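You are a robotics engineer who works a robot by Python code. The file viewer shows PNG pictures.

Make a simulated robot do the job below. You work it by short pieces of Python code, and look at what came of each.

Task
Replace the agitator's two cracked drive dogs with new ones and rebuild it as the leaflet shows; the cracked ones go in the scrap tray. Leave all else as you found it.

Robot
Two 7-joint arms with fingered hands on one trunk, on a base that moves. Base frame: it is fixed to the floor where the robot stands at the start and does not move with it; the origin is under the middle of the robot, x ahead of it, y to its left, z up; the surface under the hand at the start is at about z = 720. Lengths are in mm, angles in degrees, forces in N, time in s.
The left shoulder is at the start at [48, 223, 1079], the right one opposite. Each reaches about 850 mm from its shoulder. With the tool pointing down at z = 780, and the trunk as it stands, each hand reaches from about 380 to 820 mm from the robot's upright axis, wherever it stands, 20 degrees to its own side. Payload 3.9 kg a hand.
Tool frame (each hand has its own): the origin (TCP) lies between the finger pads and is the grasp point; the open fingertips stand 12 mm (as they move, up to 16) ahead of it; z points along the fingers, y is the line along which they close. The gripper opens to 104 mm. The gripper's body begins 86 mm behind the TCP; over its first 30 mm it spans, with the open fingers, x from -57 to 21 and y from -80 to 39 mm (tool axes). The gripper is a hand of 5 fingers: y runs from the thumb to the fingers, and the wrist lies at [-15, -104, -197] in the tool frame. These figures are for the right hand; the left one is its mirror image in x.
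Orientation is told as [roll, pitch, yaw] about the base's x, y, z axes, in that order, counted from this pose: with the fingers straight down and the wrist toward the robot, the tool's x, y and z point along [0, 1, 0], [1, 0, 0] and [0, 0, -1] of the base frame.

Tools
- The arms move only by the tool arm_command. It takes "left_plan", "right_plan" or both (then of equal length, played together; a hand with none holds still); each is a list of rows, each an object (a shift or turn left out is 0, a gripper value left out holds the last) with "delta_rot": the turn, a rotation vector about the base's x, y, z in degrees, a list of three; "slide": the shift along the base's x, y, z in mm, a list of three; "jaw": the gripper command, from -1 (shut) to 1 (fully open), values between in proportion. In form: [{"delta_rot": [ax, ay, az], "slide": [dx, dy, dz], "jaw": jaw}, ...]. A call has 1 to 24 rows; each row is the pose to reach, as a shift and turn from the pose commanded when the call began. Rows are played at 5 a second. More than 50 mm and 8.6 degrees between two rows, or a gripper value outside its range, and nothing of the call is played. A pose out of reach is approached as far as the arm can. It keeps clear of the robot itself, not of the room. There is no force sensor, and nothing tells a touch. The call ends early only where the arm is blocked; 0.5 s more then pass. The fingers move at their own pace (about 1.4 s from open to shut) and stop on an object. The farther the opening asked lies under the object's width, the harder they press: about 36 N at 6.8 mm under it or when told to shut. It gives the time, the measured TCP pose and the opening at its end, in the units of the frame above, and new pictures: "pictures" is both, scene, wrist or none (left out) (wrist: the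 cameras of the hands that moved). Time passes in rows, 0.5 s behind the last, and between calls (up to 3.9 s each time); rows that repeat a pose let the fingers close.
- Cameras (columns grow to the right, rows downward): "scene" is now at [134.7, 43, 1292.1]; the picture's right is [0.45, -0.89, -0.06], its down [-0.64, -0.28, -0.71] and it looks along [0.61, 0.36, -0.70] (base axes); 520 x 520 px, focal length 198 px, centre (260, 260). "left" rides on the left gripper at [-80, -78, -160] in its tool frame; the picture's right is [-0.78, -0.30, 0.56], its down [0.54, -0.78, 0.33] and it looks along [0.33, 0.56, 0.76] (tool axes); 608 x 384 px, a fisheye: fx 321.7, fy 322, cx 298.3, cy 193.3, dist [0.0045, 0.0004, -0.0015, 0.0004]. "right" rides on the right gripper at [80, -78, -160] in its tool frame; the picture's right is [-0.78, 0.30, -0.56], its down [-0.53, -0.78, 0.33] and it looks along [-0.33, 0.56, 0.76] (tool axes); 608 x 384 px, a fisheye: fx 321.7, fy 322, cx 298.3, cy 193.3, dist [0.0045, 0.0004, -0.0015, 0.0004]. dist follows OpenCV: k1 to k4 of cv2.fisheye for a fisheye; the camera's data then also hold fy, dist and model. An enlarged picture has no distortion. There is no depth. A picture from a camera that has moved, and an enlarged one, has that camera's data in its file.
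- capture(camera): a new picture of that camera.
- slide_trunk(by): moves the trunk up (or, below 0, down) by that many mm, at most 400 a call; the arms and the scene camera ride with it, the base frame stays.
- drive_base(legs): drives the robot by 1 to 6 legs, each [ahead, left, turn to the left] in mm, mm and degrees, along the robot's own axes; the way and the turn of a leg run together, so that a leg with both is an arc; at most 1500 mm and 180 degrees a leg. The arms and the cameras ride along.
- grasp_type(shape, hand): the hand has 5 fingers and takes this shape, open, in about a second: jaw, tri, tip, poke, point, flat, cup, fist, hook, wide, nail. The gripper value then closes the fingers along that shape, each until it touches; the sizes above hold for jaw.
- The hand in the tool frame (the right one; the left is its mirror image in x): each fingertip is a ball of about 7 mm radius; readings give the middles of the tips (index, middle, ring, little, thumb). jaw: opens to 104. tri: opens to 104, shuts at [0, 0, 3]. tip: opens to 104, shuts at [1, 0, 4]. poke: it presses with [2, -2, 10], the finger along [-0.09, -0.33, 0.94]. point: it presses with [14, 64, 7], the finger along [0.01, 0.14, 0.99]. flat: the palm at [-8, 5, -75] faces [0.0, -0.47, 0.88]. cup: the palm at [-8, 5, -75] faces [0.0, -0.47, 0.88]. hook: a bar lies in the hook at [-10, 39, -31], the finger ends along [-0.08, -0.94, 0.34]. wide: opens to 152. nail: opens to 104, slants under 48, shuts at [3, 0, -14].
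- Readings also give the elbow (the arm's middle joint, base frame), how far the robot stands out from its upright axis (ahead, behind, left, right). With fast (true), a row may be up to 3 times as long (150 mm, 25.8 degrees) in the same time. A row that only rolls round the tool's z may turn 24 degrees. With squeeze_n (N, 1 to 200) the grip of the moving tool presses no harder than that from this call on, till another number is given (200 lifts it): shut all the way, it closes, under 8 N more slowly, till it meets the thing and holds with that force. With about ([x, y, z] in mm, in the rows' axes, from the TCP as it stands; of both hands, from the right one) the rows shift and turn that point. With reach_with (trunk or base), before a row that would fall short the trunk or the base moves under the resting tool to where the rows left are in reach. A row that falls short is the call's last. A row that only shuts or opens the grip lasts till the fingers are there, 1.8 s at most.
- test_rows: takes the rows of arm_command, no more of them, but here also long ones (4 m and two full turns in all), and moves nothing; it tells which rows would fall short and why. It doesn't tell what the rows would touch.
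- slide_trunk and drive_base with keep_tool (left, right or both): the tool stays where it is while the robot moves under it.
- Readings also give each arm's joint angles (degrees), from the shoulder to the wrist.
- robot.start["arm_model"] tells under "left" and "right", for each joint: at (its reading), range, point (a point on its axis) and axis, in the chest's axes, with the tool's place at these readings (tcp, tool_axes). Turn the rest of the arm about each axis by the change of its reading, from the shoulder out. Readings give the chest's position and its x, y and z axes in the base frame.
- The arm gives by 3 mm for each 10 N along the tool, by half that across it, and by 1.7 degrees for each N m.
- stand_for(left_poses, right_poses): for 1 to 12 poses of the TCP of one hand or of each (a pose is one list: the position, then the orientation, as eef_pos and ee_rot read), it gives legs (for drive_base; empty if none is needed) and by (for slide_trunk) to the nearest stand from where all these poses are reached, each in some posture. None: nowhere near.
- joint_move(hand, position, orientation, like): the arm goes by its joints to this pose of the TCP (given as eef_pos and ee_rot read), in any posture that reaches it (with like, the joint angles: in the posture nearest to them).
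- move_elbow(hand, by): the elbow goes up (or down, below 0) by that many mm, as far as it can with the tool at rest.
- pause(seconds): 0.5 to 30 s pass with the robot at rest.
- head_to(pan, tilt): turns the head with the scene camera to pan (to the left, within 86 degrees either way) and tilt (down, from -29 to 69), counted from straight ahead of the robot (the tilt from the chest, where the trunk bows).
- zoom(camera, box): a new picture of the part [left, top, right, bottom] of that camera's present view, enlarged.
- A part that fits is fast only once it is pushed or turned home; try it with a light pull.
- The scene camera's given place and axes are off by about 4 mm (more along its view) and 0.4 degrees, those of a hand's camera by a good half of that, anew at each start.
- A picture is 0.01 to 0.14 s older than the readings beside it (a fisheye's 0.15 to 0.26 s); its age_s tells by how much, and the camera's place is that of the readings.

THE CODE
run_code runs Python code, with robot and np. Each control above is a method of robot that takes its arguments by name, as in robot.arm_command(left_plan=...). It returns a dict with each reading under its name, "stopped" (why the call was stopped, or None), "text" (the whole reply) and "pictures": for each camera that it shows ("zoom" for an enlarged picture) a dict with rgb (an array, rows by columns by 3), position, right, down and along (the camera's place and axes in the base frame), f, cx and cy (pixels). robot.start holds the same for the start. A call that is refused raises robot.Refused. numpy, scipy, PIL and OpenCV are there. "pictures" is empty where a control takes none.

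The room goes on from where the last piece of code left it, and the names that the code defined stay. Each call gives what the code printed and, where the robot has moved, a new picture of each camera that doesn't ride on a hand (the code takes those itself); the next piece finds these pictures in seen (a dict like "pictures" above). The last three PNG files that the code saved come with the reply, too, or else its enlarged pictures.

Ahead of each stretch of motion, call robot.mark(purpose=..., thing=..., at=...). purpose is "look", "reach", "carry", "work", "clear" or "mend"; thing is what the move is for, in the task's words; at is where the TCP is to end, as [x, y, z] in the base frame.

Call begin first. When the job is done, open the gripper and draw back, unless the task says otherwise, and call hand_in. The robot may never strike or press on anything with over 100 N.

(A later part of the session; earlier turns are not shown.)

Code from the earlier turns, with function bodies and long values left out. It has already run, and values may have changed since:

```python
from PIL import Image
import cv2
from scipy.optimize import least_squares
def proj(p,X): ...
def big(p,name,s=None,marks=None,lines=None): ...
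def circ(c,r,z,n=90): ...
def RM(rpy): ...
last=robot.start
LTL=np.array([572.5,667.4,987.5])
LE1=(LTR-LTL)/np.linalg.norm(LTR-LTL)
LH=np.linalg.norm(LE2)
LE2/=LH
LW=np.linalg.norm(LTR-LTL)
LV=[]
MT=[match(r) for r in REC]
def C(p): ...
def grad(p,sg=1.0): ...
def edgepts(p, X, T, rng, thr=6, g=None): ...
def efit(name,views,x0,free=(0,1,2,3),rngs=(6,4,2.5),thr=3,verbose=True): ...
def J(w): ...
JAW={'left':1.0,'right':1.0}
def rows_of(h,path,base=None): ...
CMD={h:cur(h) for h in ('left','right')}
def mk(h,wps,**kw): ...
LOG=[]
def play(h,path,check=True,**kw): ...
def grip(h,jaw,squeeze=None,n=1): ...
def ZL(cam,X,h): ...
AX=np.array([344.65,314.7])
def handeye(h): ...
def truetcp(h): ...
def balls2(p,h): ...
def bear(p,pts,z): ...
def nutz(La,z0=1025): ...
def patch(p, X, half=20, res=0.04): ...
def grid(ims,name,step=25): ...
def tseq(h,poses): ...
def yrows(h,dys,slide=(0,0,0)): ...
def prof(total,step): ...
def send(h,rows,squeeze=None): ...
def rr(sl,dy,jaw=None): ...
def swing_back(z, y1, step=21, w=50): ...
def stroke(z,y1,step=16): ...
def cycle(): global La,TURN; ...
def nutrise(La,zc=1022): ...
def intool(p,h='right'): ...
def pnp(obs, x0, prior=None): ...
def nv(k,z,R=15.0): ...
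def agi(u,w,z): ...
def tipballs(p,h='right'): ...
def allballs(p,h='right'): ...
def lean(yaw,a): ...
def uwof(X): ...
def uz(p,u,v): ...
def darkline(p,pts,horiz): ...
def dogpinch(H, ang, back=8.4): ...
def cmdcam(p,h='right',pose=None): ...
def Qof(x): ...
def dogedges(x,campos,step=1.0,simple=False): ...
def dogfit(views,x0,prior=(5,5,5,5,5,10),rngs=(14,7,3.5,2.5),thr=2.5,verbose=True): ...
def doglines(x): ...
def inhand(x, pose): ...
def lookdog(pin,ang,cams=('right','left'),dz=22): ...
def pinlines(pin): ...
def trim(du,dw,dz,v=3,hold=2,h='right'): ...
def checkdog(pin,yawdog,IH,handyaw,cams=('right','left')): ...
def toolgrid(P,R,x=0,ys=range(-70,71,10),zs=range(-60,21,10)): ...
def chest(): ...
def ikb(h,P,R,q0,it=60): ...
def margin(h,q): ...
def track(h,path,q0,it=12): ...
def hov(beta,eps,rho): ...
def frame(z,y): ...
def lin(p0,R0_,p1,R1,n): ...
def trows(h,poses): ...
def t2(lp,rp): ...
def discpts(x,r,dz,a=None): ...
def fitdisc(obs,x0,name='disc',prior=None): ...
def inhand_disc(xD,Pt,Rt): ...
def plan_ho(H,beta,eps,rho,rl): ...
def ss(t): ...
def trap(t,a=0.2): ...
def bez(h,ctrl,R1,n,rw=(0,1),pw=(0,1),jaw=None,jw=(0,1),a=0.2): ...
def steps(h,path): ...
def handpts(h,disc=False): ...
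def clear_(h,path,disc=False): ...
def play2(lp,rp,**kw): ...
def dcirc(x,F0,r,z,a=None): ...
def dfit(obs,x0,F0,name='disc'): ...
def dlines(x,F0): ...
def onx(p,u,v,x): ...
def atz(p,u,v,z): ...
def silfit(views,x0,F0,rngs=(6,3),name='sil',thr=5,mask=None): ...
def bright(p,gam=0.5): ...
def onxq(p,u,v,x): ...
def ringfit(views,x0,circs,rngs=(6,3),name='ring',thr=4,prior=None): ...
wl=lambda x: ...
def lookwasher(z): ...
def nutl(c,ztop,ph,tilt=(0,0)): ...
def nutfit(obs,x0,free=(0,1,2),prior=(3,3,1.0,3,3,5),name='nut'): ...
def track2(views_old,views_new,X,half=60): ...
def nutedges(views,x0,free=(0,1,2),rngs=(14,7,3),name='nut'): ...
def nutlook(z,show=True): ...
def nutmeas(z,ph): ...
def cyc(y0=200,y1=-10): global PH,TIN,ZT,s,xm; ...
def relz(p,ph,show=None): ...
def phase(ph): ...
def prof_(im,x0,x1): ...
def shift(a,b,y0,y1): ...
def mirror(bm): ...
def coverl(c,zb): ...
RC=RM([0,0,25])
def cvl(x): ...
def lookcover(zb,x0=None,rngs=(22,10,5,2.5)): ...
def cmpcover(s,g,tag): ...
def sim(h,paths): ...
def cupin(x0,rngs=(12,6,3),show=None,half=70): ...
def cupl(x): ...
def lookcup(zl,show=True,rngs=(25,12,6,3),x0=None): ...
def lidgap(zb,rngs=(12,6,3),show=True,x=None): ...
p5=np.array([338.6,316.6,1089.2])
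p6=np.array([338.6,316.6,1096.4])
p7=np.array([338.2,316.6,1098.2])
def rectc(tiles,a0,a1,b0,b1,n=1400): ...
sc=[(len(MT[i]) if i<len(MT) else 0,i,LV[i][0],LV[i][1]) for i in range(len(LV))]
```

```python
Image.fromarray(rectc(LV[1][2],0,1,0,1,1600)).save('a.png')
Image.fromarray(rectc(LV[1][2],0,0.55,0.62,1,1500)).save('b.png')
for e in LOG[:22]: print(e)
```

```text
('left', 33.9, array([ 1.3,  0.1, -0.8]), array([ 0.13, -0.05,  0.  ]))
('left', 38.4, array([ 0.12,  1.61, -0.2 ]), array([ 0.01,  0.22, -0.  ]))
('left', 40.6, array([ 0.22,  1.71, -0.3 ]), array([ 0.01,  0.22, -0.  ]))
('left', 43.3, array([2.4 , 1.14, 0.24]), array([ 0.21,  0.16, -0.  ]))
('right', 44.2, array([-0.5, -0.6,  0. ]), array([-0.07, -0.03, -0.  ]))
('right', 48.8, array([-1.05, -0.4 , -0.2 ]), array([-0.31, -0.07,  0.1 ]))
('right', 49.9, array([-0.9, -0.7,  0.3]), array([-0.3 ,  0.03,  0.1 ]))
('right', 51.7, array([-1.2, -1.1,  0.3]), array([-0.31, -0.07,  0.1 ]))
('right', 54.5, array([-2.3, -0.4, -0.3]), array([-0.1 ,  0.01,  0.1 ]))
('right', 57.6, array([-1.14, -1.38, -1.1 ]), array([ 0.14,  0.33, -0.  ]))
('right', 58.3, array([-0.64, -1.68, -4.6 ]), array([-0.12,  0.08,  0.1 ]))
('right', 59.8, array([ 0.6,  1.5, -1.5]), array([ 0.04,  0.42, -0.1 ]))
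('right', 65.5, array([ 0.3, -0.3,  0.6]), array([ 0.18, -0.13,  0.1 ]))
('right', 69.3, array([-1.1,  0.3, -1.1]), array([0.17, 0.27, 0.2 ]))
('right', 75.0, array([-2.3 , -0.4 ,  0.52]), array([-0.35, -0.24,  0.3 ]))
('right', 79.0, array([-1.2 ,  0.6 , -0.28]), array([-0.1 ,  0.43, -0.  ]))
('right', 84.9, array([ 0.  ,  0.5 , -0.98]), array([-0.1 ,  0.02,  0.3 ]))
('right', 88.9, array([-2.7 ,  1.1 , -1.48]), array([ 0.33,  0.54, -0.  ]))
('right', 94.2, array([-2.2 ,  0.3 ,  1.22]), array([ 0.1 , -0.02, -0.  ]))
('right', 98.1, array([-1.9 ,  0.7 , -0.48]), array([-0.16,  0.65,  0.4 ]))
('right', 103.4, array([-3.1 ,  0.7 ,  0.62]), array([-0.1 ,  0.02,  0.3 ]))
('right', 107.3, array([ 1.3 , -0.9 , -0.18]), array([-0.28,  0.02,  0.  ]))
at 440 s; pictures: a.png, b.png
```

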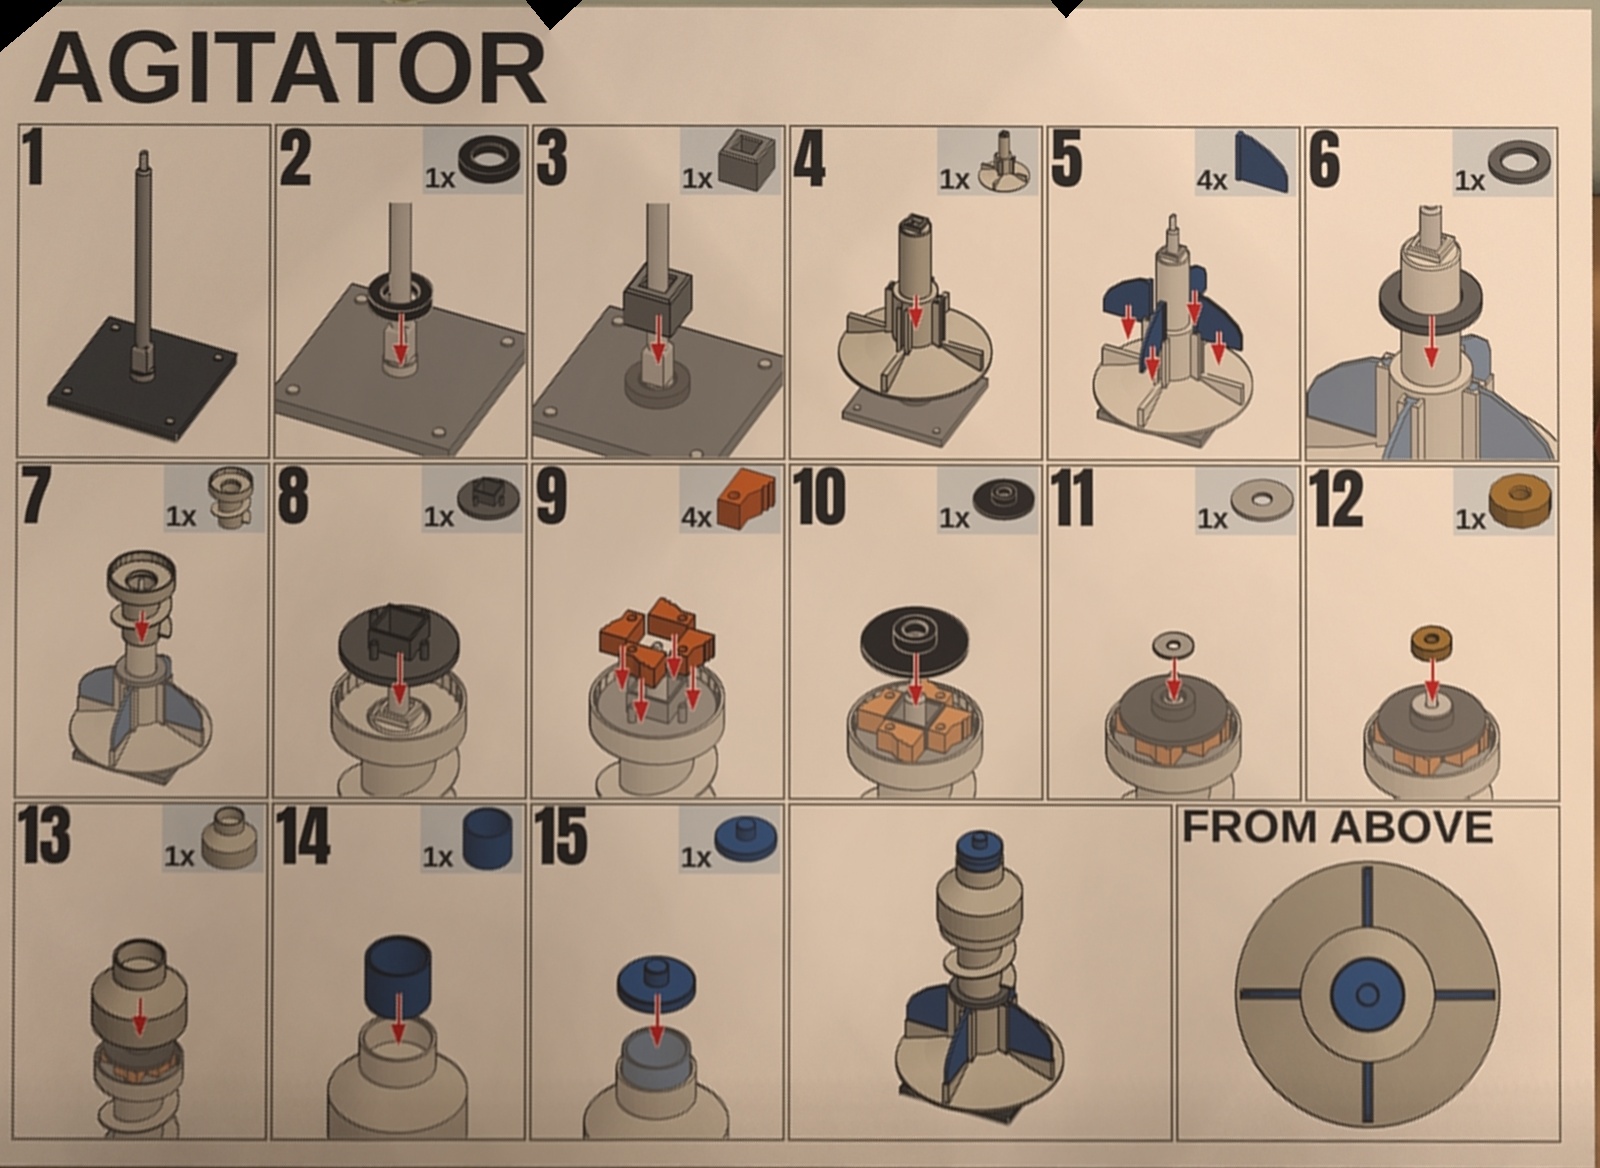

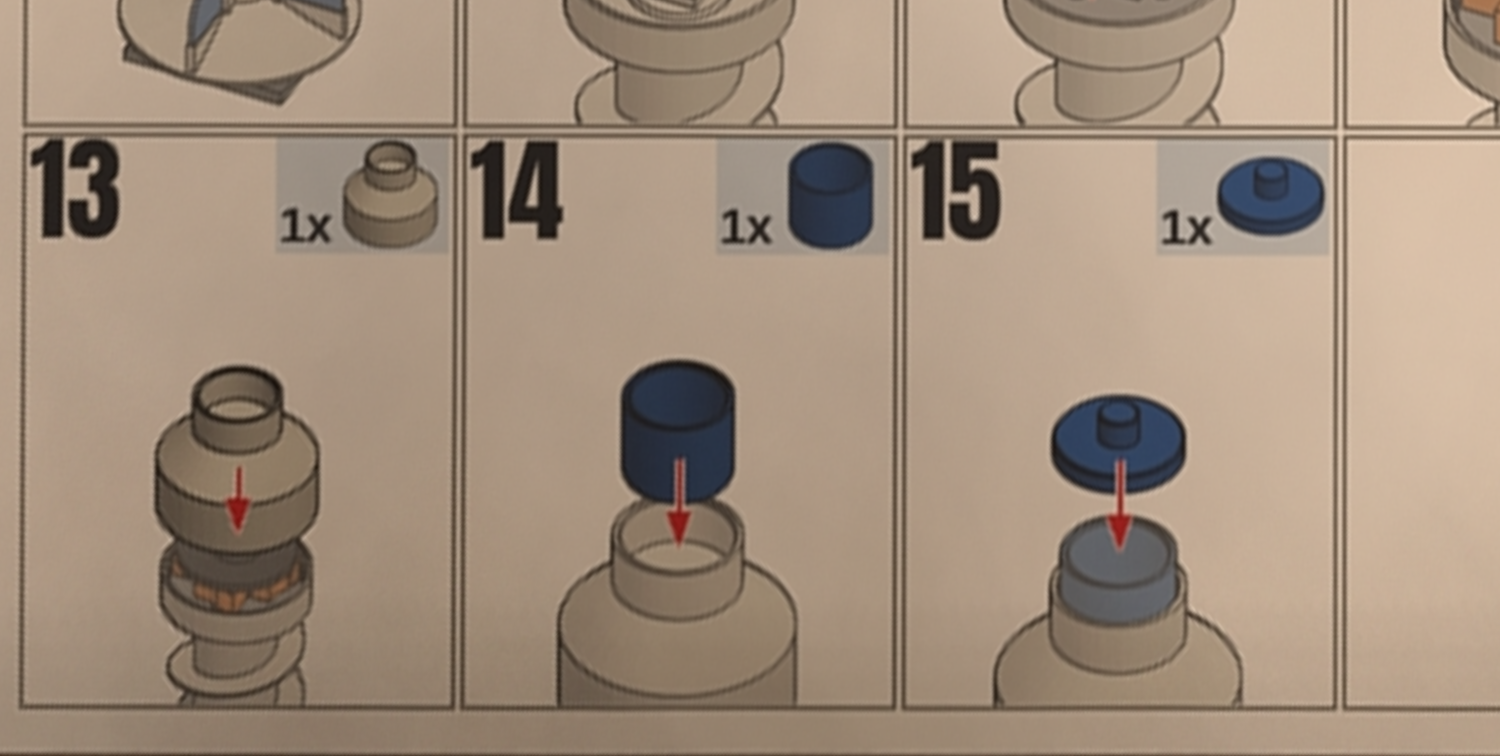

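```python
def silfit(views,c0,r,z0,z1,rngs=(16,6,3),name='sil'):
    c=np.array(c0[:2],float);G=[grad(p) for p in views];zz=np.linspace(z0,z1,12)
    def pts(c,p,sg):
        d=C(p)['position'][:2]-c;D=np.linalg.norm(d);a=np.arctan2(d[1],d[0])+sg*np.arccos(r/D)
        return np.c_[np.full(12,c[0]+r*np.cos(a)),np.full(12,c[1]+r*np.sin(a)),zz]
    for rng in rngs:
        D=[]
        for p,g in zip(views,G):
            for sg in (-1,1):
                i,e,n=edgepts(p,pts(c,p,sg),np.tile([0,0,1.],(12,1)),rng,3,g)
                if len(i): D.append((p,sg,i,e,n))
        s_=least_squares(lambda y:np.concatenate([((proj(p,pts(y,p,sg)[i])-e)*n).sum(1) for p,sg,i,e,n in D]),c,loss='cauchy',f_scale=1.5);c=s_.x
    print(name,c,[len(d[2]) for d in D],np.median(np.abs(s_.fun)).round(2));return c
def lidgap2(zb,s=None,g=None,show=True):
    X=np.array([*AX,1072])
    if s is None: s=ZL('scene',X,32);g=ZL('right',X,55)
    n=silfit([s,g],(344.2,314.9),29.5,1042,1060,name='neck')
    lt=silfit([s,g],(344.6,314.5),29.2,zb+1.5,zb+6,name='lid')
    lb=efit('lid bottom',[(g,[(-60,60)])],[*lt,zb,29.2],free=(2,),rngs=(12,6,3),verbose=False)
    ni=efit('neck inner near',[(g,[(-50,50)])],[*n,1064,27.2],free=(2,),rngs=(6,3),verbose=False)
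    print('lid-neck',lt-n,'lid z',lb[2].round(2),'neck z',ni[2].round(2),'gap',(lb[2]-ni[2]).round(2))
    if show:
        for p,nm in zip((s,g),'ab'): big(p,nm+'.png',lines=[circ(lb,29.2,lb[2]),circ(n,29.5,ni[2])])
    return s,g
o1=lidgap2(1076.6,show=False)
p8=np.array([338.6,316.8,1086.8])
play('left',[(p7+(p8-p7)*f,RC,-1.0) for f in (0.35,0.65,0.85,1,1)])
o2=lidgap2(1076.0)
print(truetcp('left')[0],last['left_fingertips'])
```

```text
Traceback (most recent call last):
  File "code204", line 25, in <module>
    o1=lidgap2(1076.6,show=False)
  File "code204", line 17, in lidgap2
    n=silfit([s,g],(344.2,314.9),29.5,1042,1060,name='neck')
  File "code204", line 12, in silfit
    s_=least_squares(lambda y:np.concatenate([((proj(p,pts(y,p,sg)[i])-e)*n).sum(1) for p,sg,i,e,n in D]),c,loss='cauchy',f_scale=1.5);c=s_.x
  File "code204", line 12, in <lambda>
    s_=least_squares(lambda y:np.concatenate([((proj(p,pts(y,p,sg)[i])-e)*n).sum(1) for p,sg,i,e,n in D]),c,loss='cauchy',f_scale=1.5);c=s_.x
                                                ~~~~~~~~~~~~~~~~~~~~~~^~
ValueError: operands could not be broadcast together with shapes (11,2) (12,2)
at 440 s; pictures: 3069_zoom.png, 3072_zoom.png
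```

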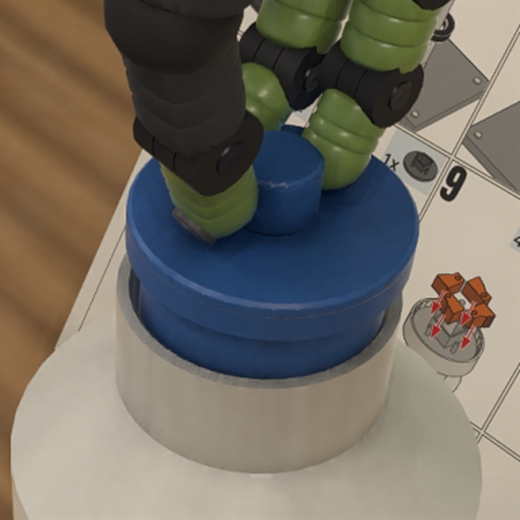

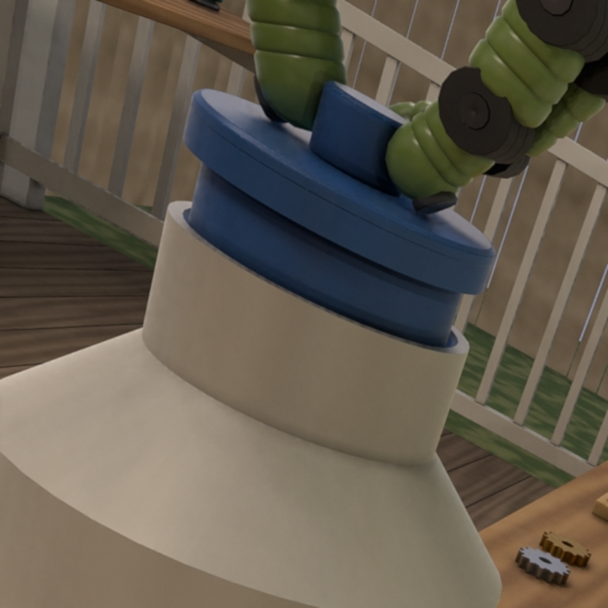

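```python
def silfit(views,c0,r,z0,z1,rngs=(16,6,3),name='sil'):
    c=np.array(c0[:2],float);G=[grad(p) for p in views];zz=np.linspace(z0,z1,12)
    def pts(c,p,sg):
        d=C(p)['position'][:2]-c;D=np.linalg.norm(d);a=np.arctan2(d[1],d[0])+sg*np.arccos(r/D)
        return np.c_[np.full(12,c[0]+r*np.cos(a)),np.full(12,c[1]+r*np.sin(a)),zz]
    for rng in rngs:
        D=[]
        for p,g in zip(views,G):
            for sg in (-1,1):
                i,e,n=edgepts(p,pts(c,p,sg),np.tile([0,0,1.],(12,1)),rng,3,g)
                if len(i): D.append((p,sg,i,e[i],n[i]))
        s_=least_squares(lambda y:np.concatenate([((proj(p,pts(y,p,sg)[i])-e)*n).sum(1) for p,sg,i,e,n in D]),c,loss='cauchy',f_scale=1.5);c=s_.x
    print(name,c,[len(d[2]) for d in D],np.median(np.abs(s_.fun)).round(2));return c
o1=lidgap2(1076.6,show=False)
p8=np.array([338.6,316.8,1086.8])
play('left',[(p7+(p8-p7)*f,RC,-1.0) for f in (0.35,0.65,0.85,1,1)])
o2=lidgap2(1076.0)
print(truetcp('left')[0],last['left_fingertips'])
```

```text
neck [344.21 315.51] [12, 6, 12, 12] 0.47
lid [344.87 314.95] [12, 12, 12, 12] 1.29
lid-neck [ 0.66 -0.56] lid z 1076.61 neck z 1064.07 gap 12.54
left cmd [ 338.6  316.8 1086.8] [ 0.  0. 25.] | meas-cmd [2.6 1.1 9.4] [ 0.08 -0.4   0.3 ] | w 7.3 q [-11.3, 139.5, 54.8, 126.7, 109.3, -57.2, 60.1] t 441.1 rows 5 stopped None
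loc scene 81 [-0.29 -0.   -0.4   0.01  0.02 -0.02]
loc right 80 [-0.49  0.86 -1.07 -0.12 -0.16  0.08]
neck [344.24 315.44] [12, 7, 12, 12] 0.26
lid [344.86 315.32] [3, 12, 12] 0.4
lid-neck [ 0.62 -0.12] lid z 1075.78 neck z 1063.98 gap 11.8
loc left 97 [ 1.51 -1.51  0.45 -0.22 -0.03  0.  ]
[ 342.03  316.47 1094.89] [[-9.0, 13.7, 3.9], [8.8, 7.2, 3.1], [24.1, -4.2, -66.0], [37.5, -6.4, -71.5], [0.4, -12.0, 3.0]]
at 441 s; pictures: scene, a.png, b.png
```

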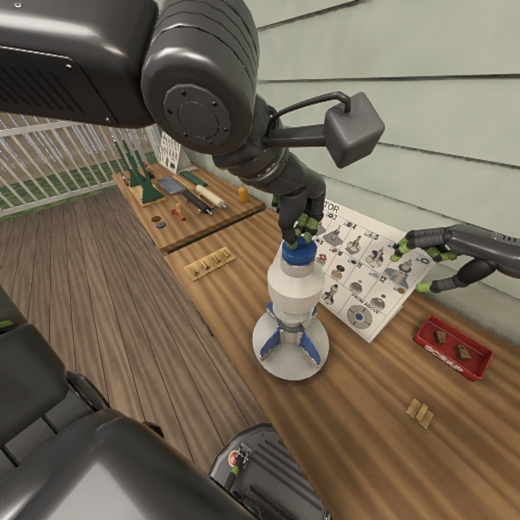

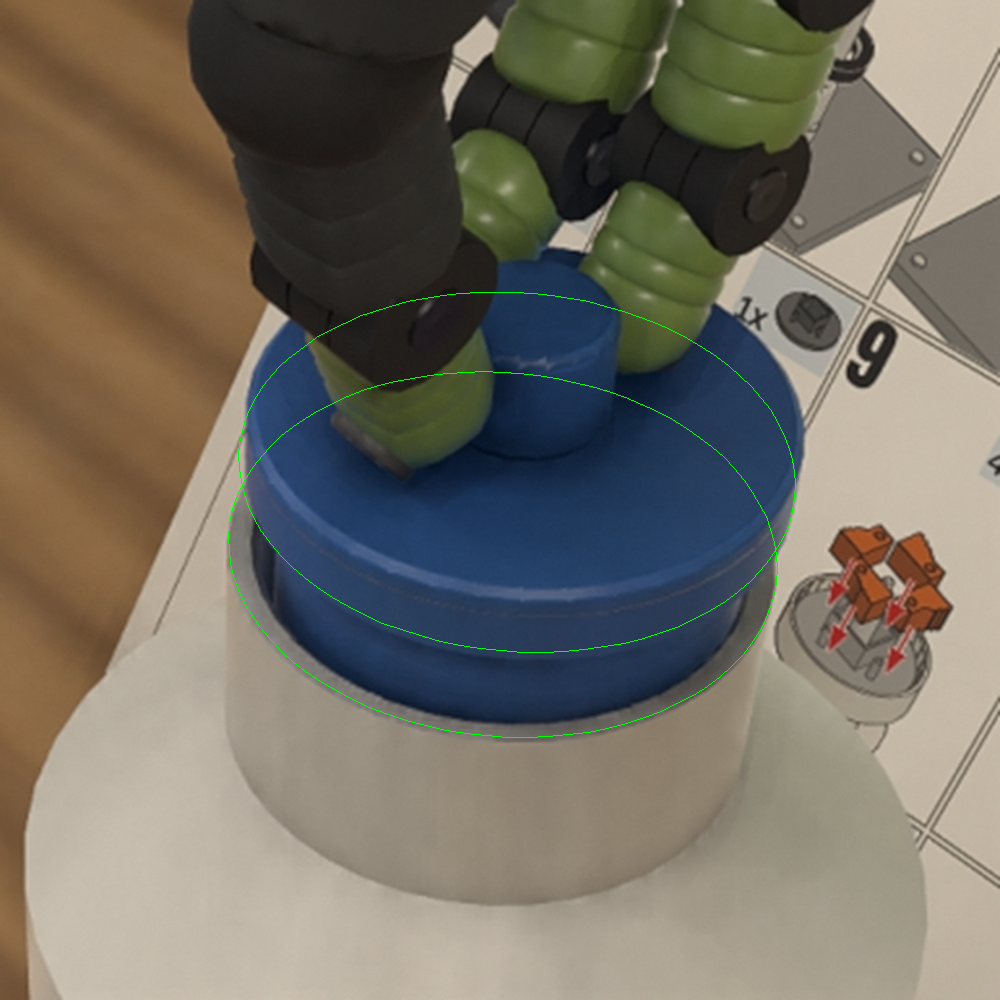

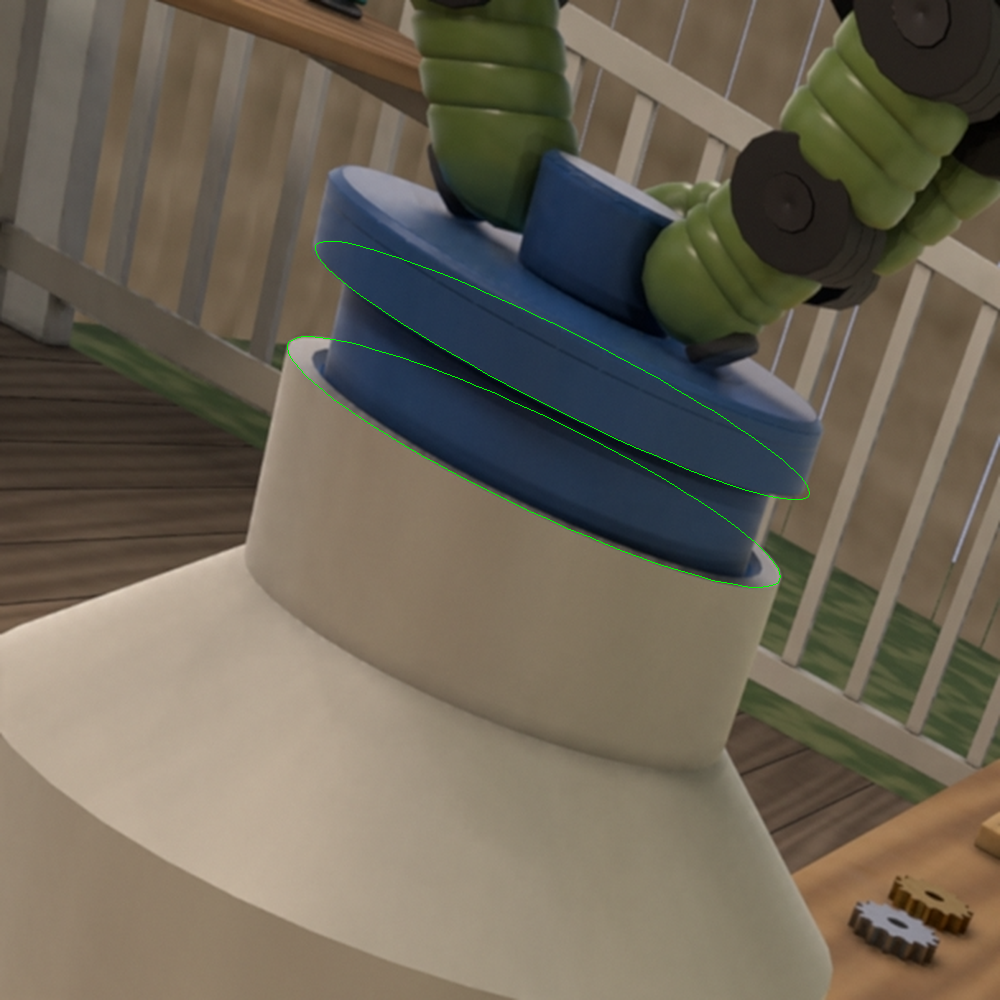

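```python
p9=np.array([337.9,316.9,1098.6])
play('left',[(p8+(p9-p8)*f,RC,-1.0) for f in (0.35,0.7,0.9,1,1)])
o3=lidgap2(1076.5)
print(truetcp('left')[0],last['left_fingertips'])
```

```text
left cmd [ 337.9  316.9 1098.6] [ 0.  0. 25.] | meas-cmd [2.4 0.7 0.8] [0.1  0.27 0.1 ] | w 7.2 q [-10.9, 139.7, 55.2, 125.9, 110.8, -58.3, 58.9] t 442.3 rows 5 stopped None
loc scene 81 [-0.35  0.04 -0.4   0.01  0.03 -0.02]
loc right 78 [-1.17 -0.43 -0.78  0.05 -0.14  0.09]
neck [344.15 315.51] [11, 6, 12, 12] 0.23
lid [344.12 315.91] [12, 12, 4, 12] 0.62
lid-neck [-0.03  0.39] lid z 1078.11 neck z 1064.06 gap 14.04
loc left 97 [ 1.28  1.44 -1.59  0.01  0.   -0.01]
[ 340.44  317.78 1097.48] [[-9.0, 13.7, 3.9], [8.8, 7.2, 3.1], [24.1, -4.2, -66.0], [37.5, -6.4, -71.5], [-0.3, -10.3, 3.3]]
at 442 s; pictures: scene, a.png, b.png
```

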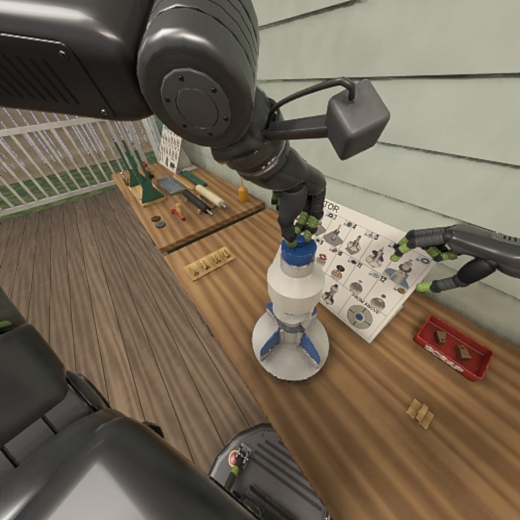

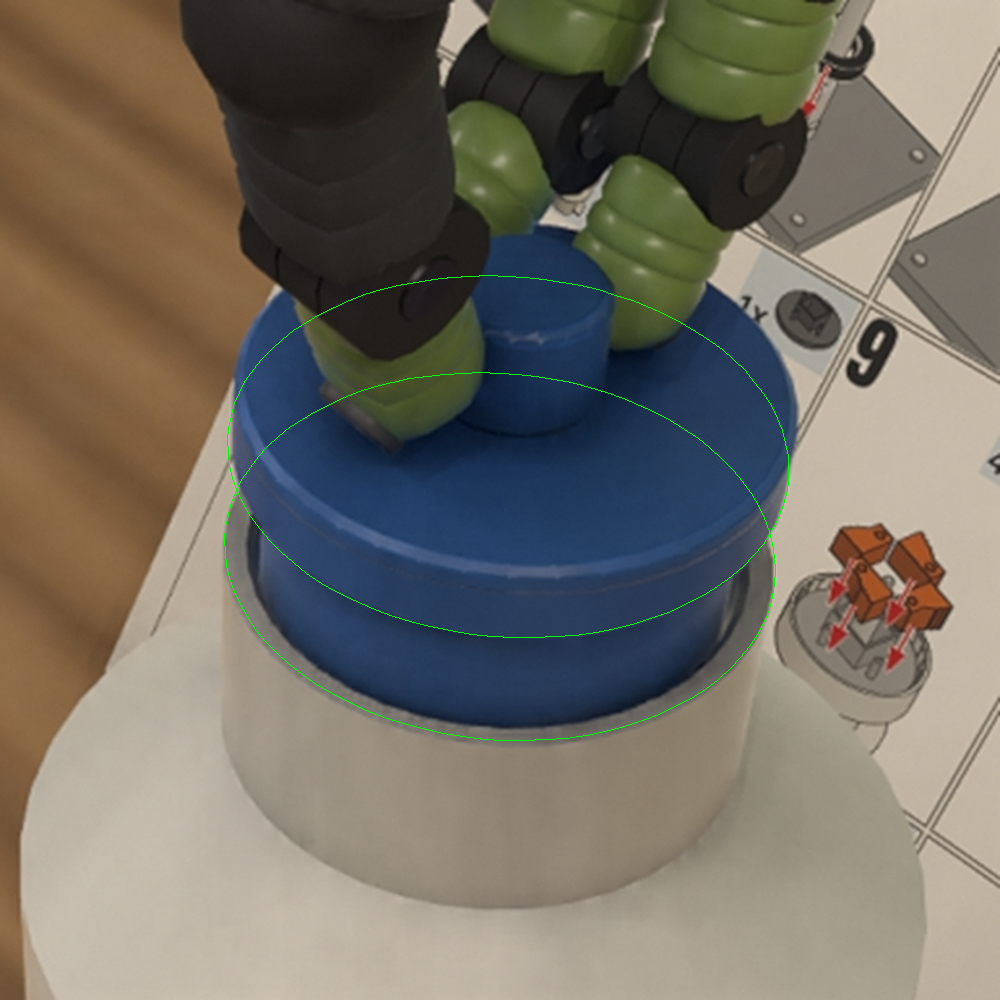

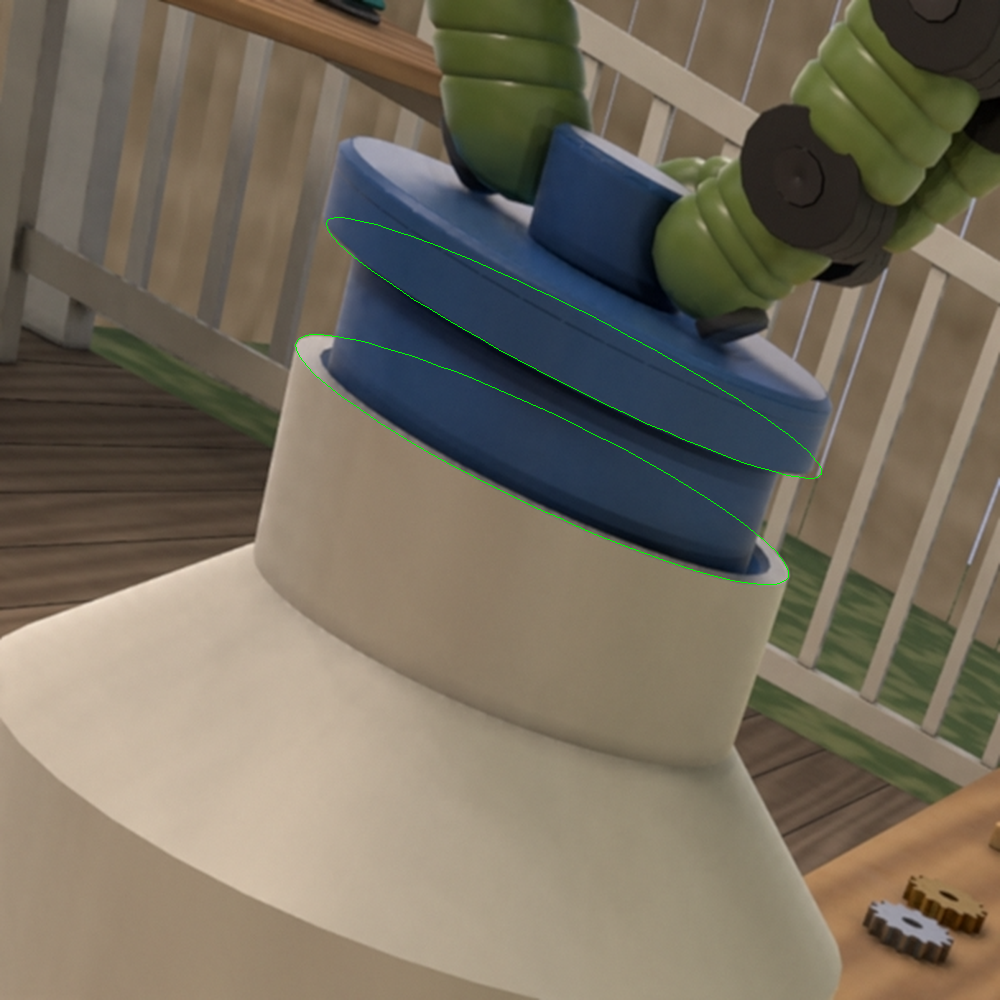

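```python
p10=np.array([337.9,316.6,1088.5])
play('left',[(p9+(p10-p9)*f,RC,-1.0) for f in (0.35,0.65,0.9,1,1)])
o4=lidgap2(1076.0)
print(truetcp('left')[0],last['left_fingertips'])
```

```text
left cmd [ 337.9  316.6 1088.5] [ 0.  0. 25.] | meas-cmd [2.2 1.7 7.6] [ 0.26 -0.32  0.3 ] | w 7.3 q [-11.0, 139.6, 54.7, 126.7, 109.6, -57.3, 59.9] t 443.4 rows 5 stopped None
loc scene 81 [-0.25 -0.07 -0.34  0.01  0.01 -0.01]
loc right 78 [-0.34 -0.22  0.12 -0.07 -0.03 -0.01]
neck [344.62 314.96] [10, 9, 12, 12] 0.43
lid [344.05 316.08] [12, 12] 0.31
lid-neck [-0.58  1.12] lid z 1075.66 neck z 1063.92 gap 11.74
loc left 97 [ 0.02  0.32 -0.76  0.08 -0.12 -0.06]
[ 340.58  317.61 1094.63] [[-9.0, 13.7, 3.9], [8.8, 7.2, 3.1], [24.1, -4.2, -66.0], [37.5, -6.4, -71.5], [-0.3, -10.3, 3.3]]
at 443 s; pictures: scene, a.png, b.png
```

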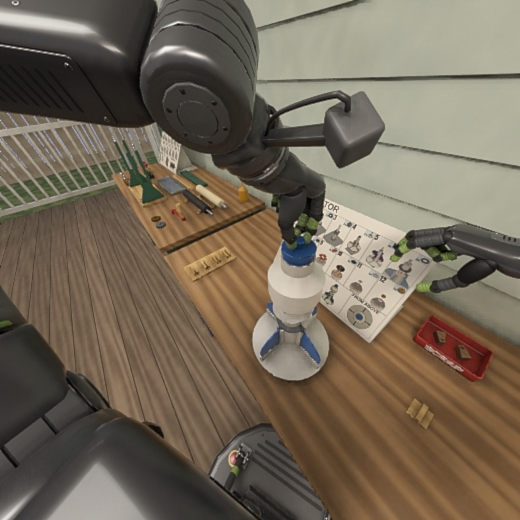

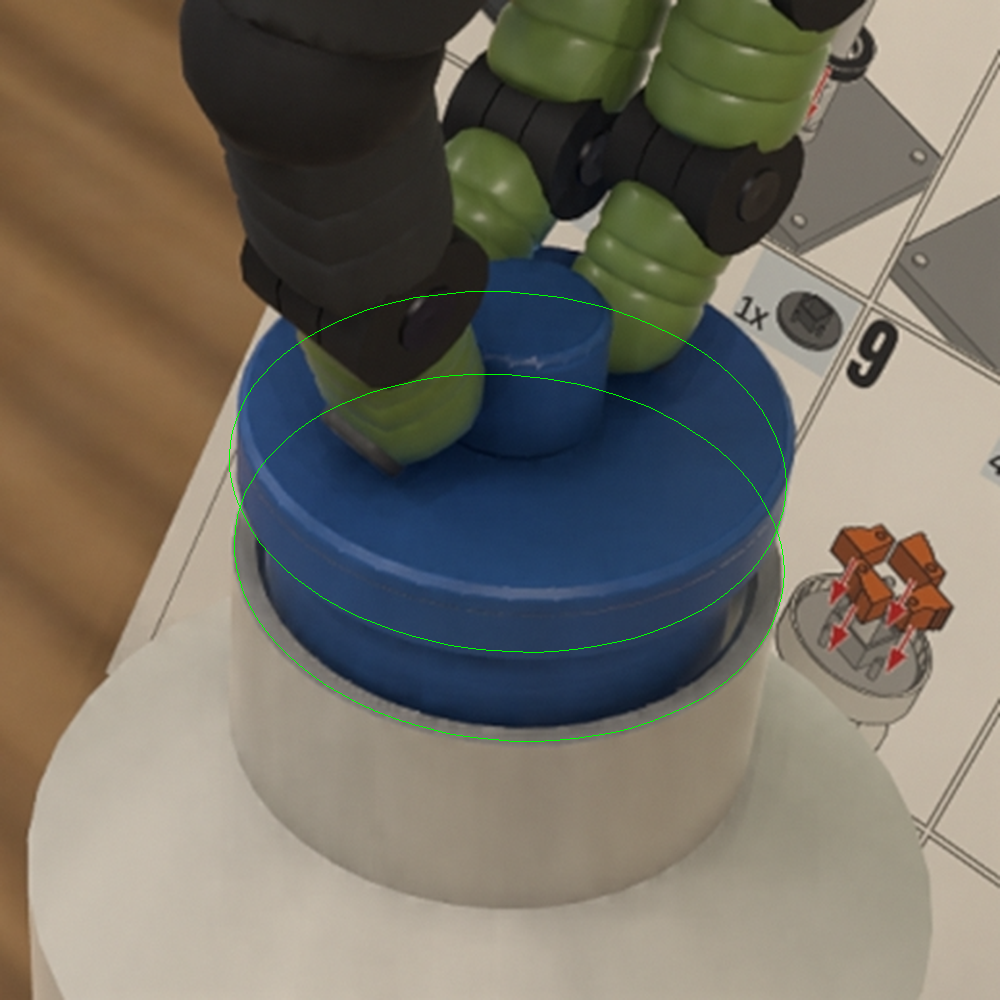

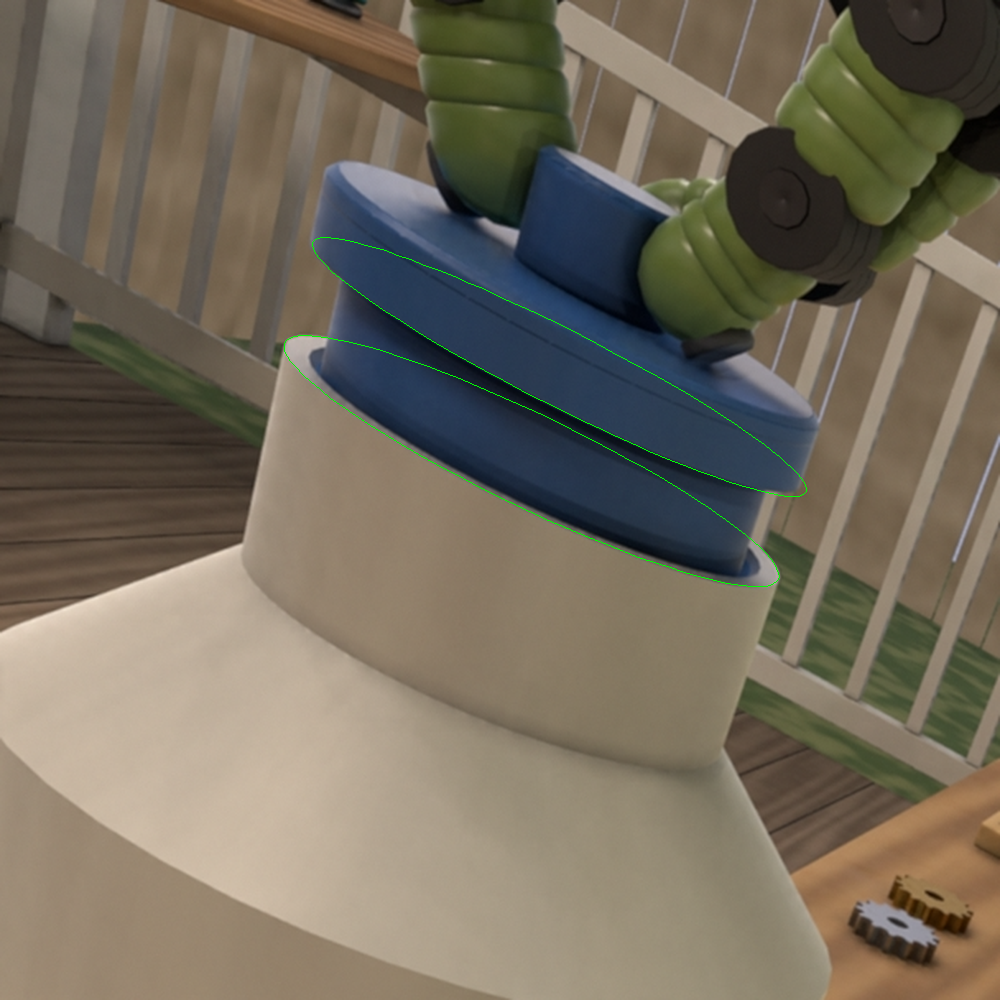

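```python
for h in ('left','right'): print(h,robot.start[h+'_eef_pos'],robot.start[h+'_ee_rot'],robot.start[h+'_gripper_width'])
print(last['robot x, y, heading'],robot.start['robot x, y, heading'])
p11=np.array([337.9,316.6,1095.4])
old=(CMD['left'],JAW['left'])
CMD['left']=(p11,RC);JAW['left']=J(26)
pw=mk('left',[dict(p=np.array([337.9,316.6,1138.]),R=RC,jaw=J(45),b=22),dict(p=np.array([290,470,1130.]),R=RC,jaw=J(90)),dict(p=np.array([235,580,1020.]),R=RM([0,0,35]),jaw=1.0)],v=42,v0=8)
CMD['left'],JAW['left']=old
for p,R,j in pw: print(p.round(1),round(j,2))
print(robot.test_rows(left_plan=rows_of('left',pw[:24],CMD['left']))['text'][:300])
```

```text
left [328.0, 443.6, 1280.2] [-0.1, 0.0, 0.0] 103.7
right [427.8, 86.1, 1211.2] [-0.1, 0.1, -0.1] 103.4
[136.4, -17.8, 41.4] [-1.5, -1.5, -0.2]
[ 337.9  316.6 1109.5] -0.38
[ 335.6  324.  1134. ] -0.12
[ 324.3  360.3 1135.7] 0.11
[ 312.3  398.7 1133.7] 0.33
[ 300.1  437.  1130.9] 0.54
[ 286.9  473.  1119.1] 0.71
[ 273.3  503.4 1096.6] 0.81
[ 259.9  530.3 1069.7] 0.88
[ 247.4  555.1 1044.9] 0.94
[ 239.1  571.9 1028.1] 0.98
[ 235.  580. 1020.] 1.0
every row is in reach
left fingertips at the last pose, as now bent (base frame): [[253.0, 581.0, 1017.0], [237.0, 592.0, 1018.0], [219.0, 599.0, 1087.0], [210.0, 607.0, 1092.0], [227.0, 574.0, 1018.0]]
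at 443 s; pictures: scene
```

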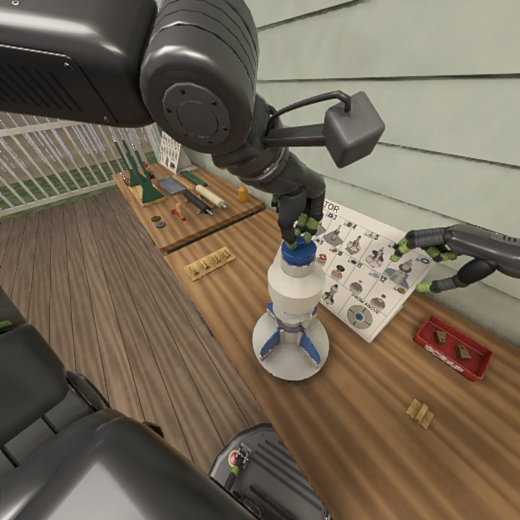

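```python
robot.mark(purpose='clear',thing='cup with lid',at=[235,580,1020])
play('left',[(p10+(p11-p10)*0.55,RC,-1.0),(p11,RC,-1.0),(p11,RC,J(26))][:2])
grip('left',J(26),n=1)
o5=lidgap2(1076.0,show=False)
pw=mk('left',[dict(p=np.array([337.9,316.6,1138.]),R=RC,jaw=J(45),b=22),dict(p=np.array([290,470,1130.]),R=RC,jaw=J(90)),dict(p=np.array([235,580,1020.]),R=RM([0,0,35]),jaw=1.0)],v=42,v0=8)
play('left',pw)
o6=lidgap2(1076.0)
big(ZL('scene',np.array([*AX,930]),95),'c.png')
```

```text
left cmd [ 337.9  316.6 1095.4] [ 0.  0. 25.] | meas-cmd [1.  1.3 0.9] [0.05 0.13 0.3 ] | w 7.3 q [-10.8, 139.7, 54.9, 126.4, 110.4, -57.8, 59.4] t 444.0 rows 2 stopped None
left cmd [ 337.9  316.6 1095.4] [ 0.  0. 25.] | meas-cmd [1.9 1.  1.2] [0.14 0.18 0.3 ] | w 24.1 q [-10.8, 139.7, 54.9, 126.3, 110.5, -57.9, 59.2] t 445.6 rows 0 stopped None
  tips [[-9.8, 19.6, 4.0], [8.8, 18.3, 4.0], [25.4, -7.4, -55.6], [36.4, -8.2, -62.5], [-0.6, -20.8, 3.5]]
loc scene 81 [-0.25 -0.06 -0.44  0.01  0.01 -0.02]
loc right 78 [ 0.56  0.38  0.76  0.04 -0.08  0.11]
neck [344.11 315.31] [11, 6, 12, 12] 0.25
lid [344.4  314.31] [12, 12, 12] 0.98
lid-neck [ 0.28 -0.99] lid z 1076.16 neck z 1063.95 gap 12.21
left cmd [ 235.  580. 1020.] [ 0.  0. 35.] | meas-cmd [2.7 0.3 1.3] [ 0.11 -0.16 -0.3 ] | w 95.6 q [-16.8, 106.4, 38.5, 109.4, 93.8, -63.3, 25.0] t 449.0 rows 11 stopped None
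loc scene 98 [ 0.02  0.14 -0.11 -0.02 -0.    0.  ]
loc right 78 [ 0.44  0.3  -0.17 -0.02  0.03  0.02]
neck [344.25 315.3 ] [9, 10, 12, 10] 0.09
lid [344.58 314.21] [12, 12, 12] 0.78
lid-neck [ 0.33 -1.09] lid z 1076.25 neck z 1064.04 gap 12.22
at 456 s; pictures: scene, a.png, b.png, c.png
```

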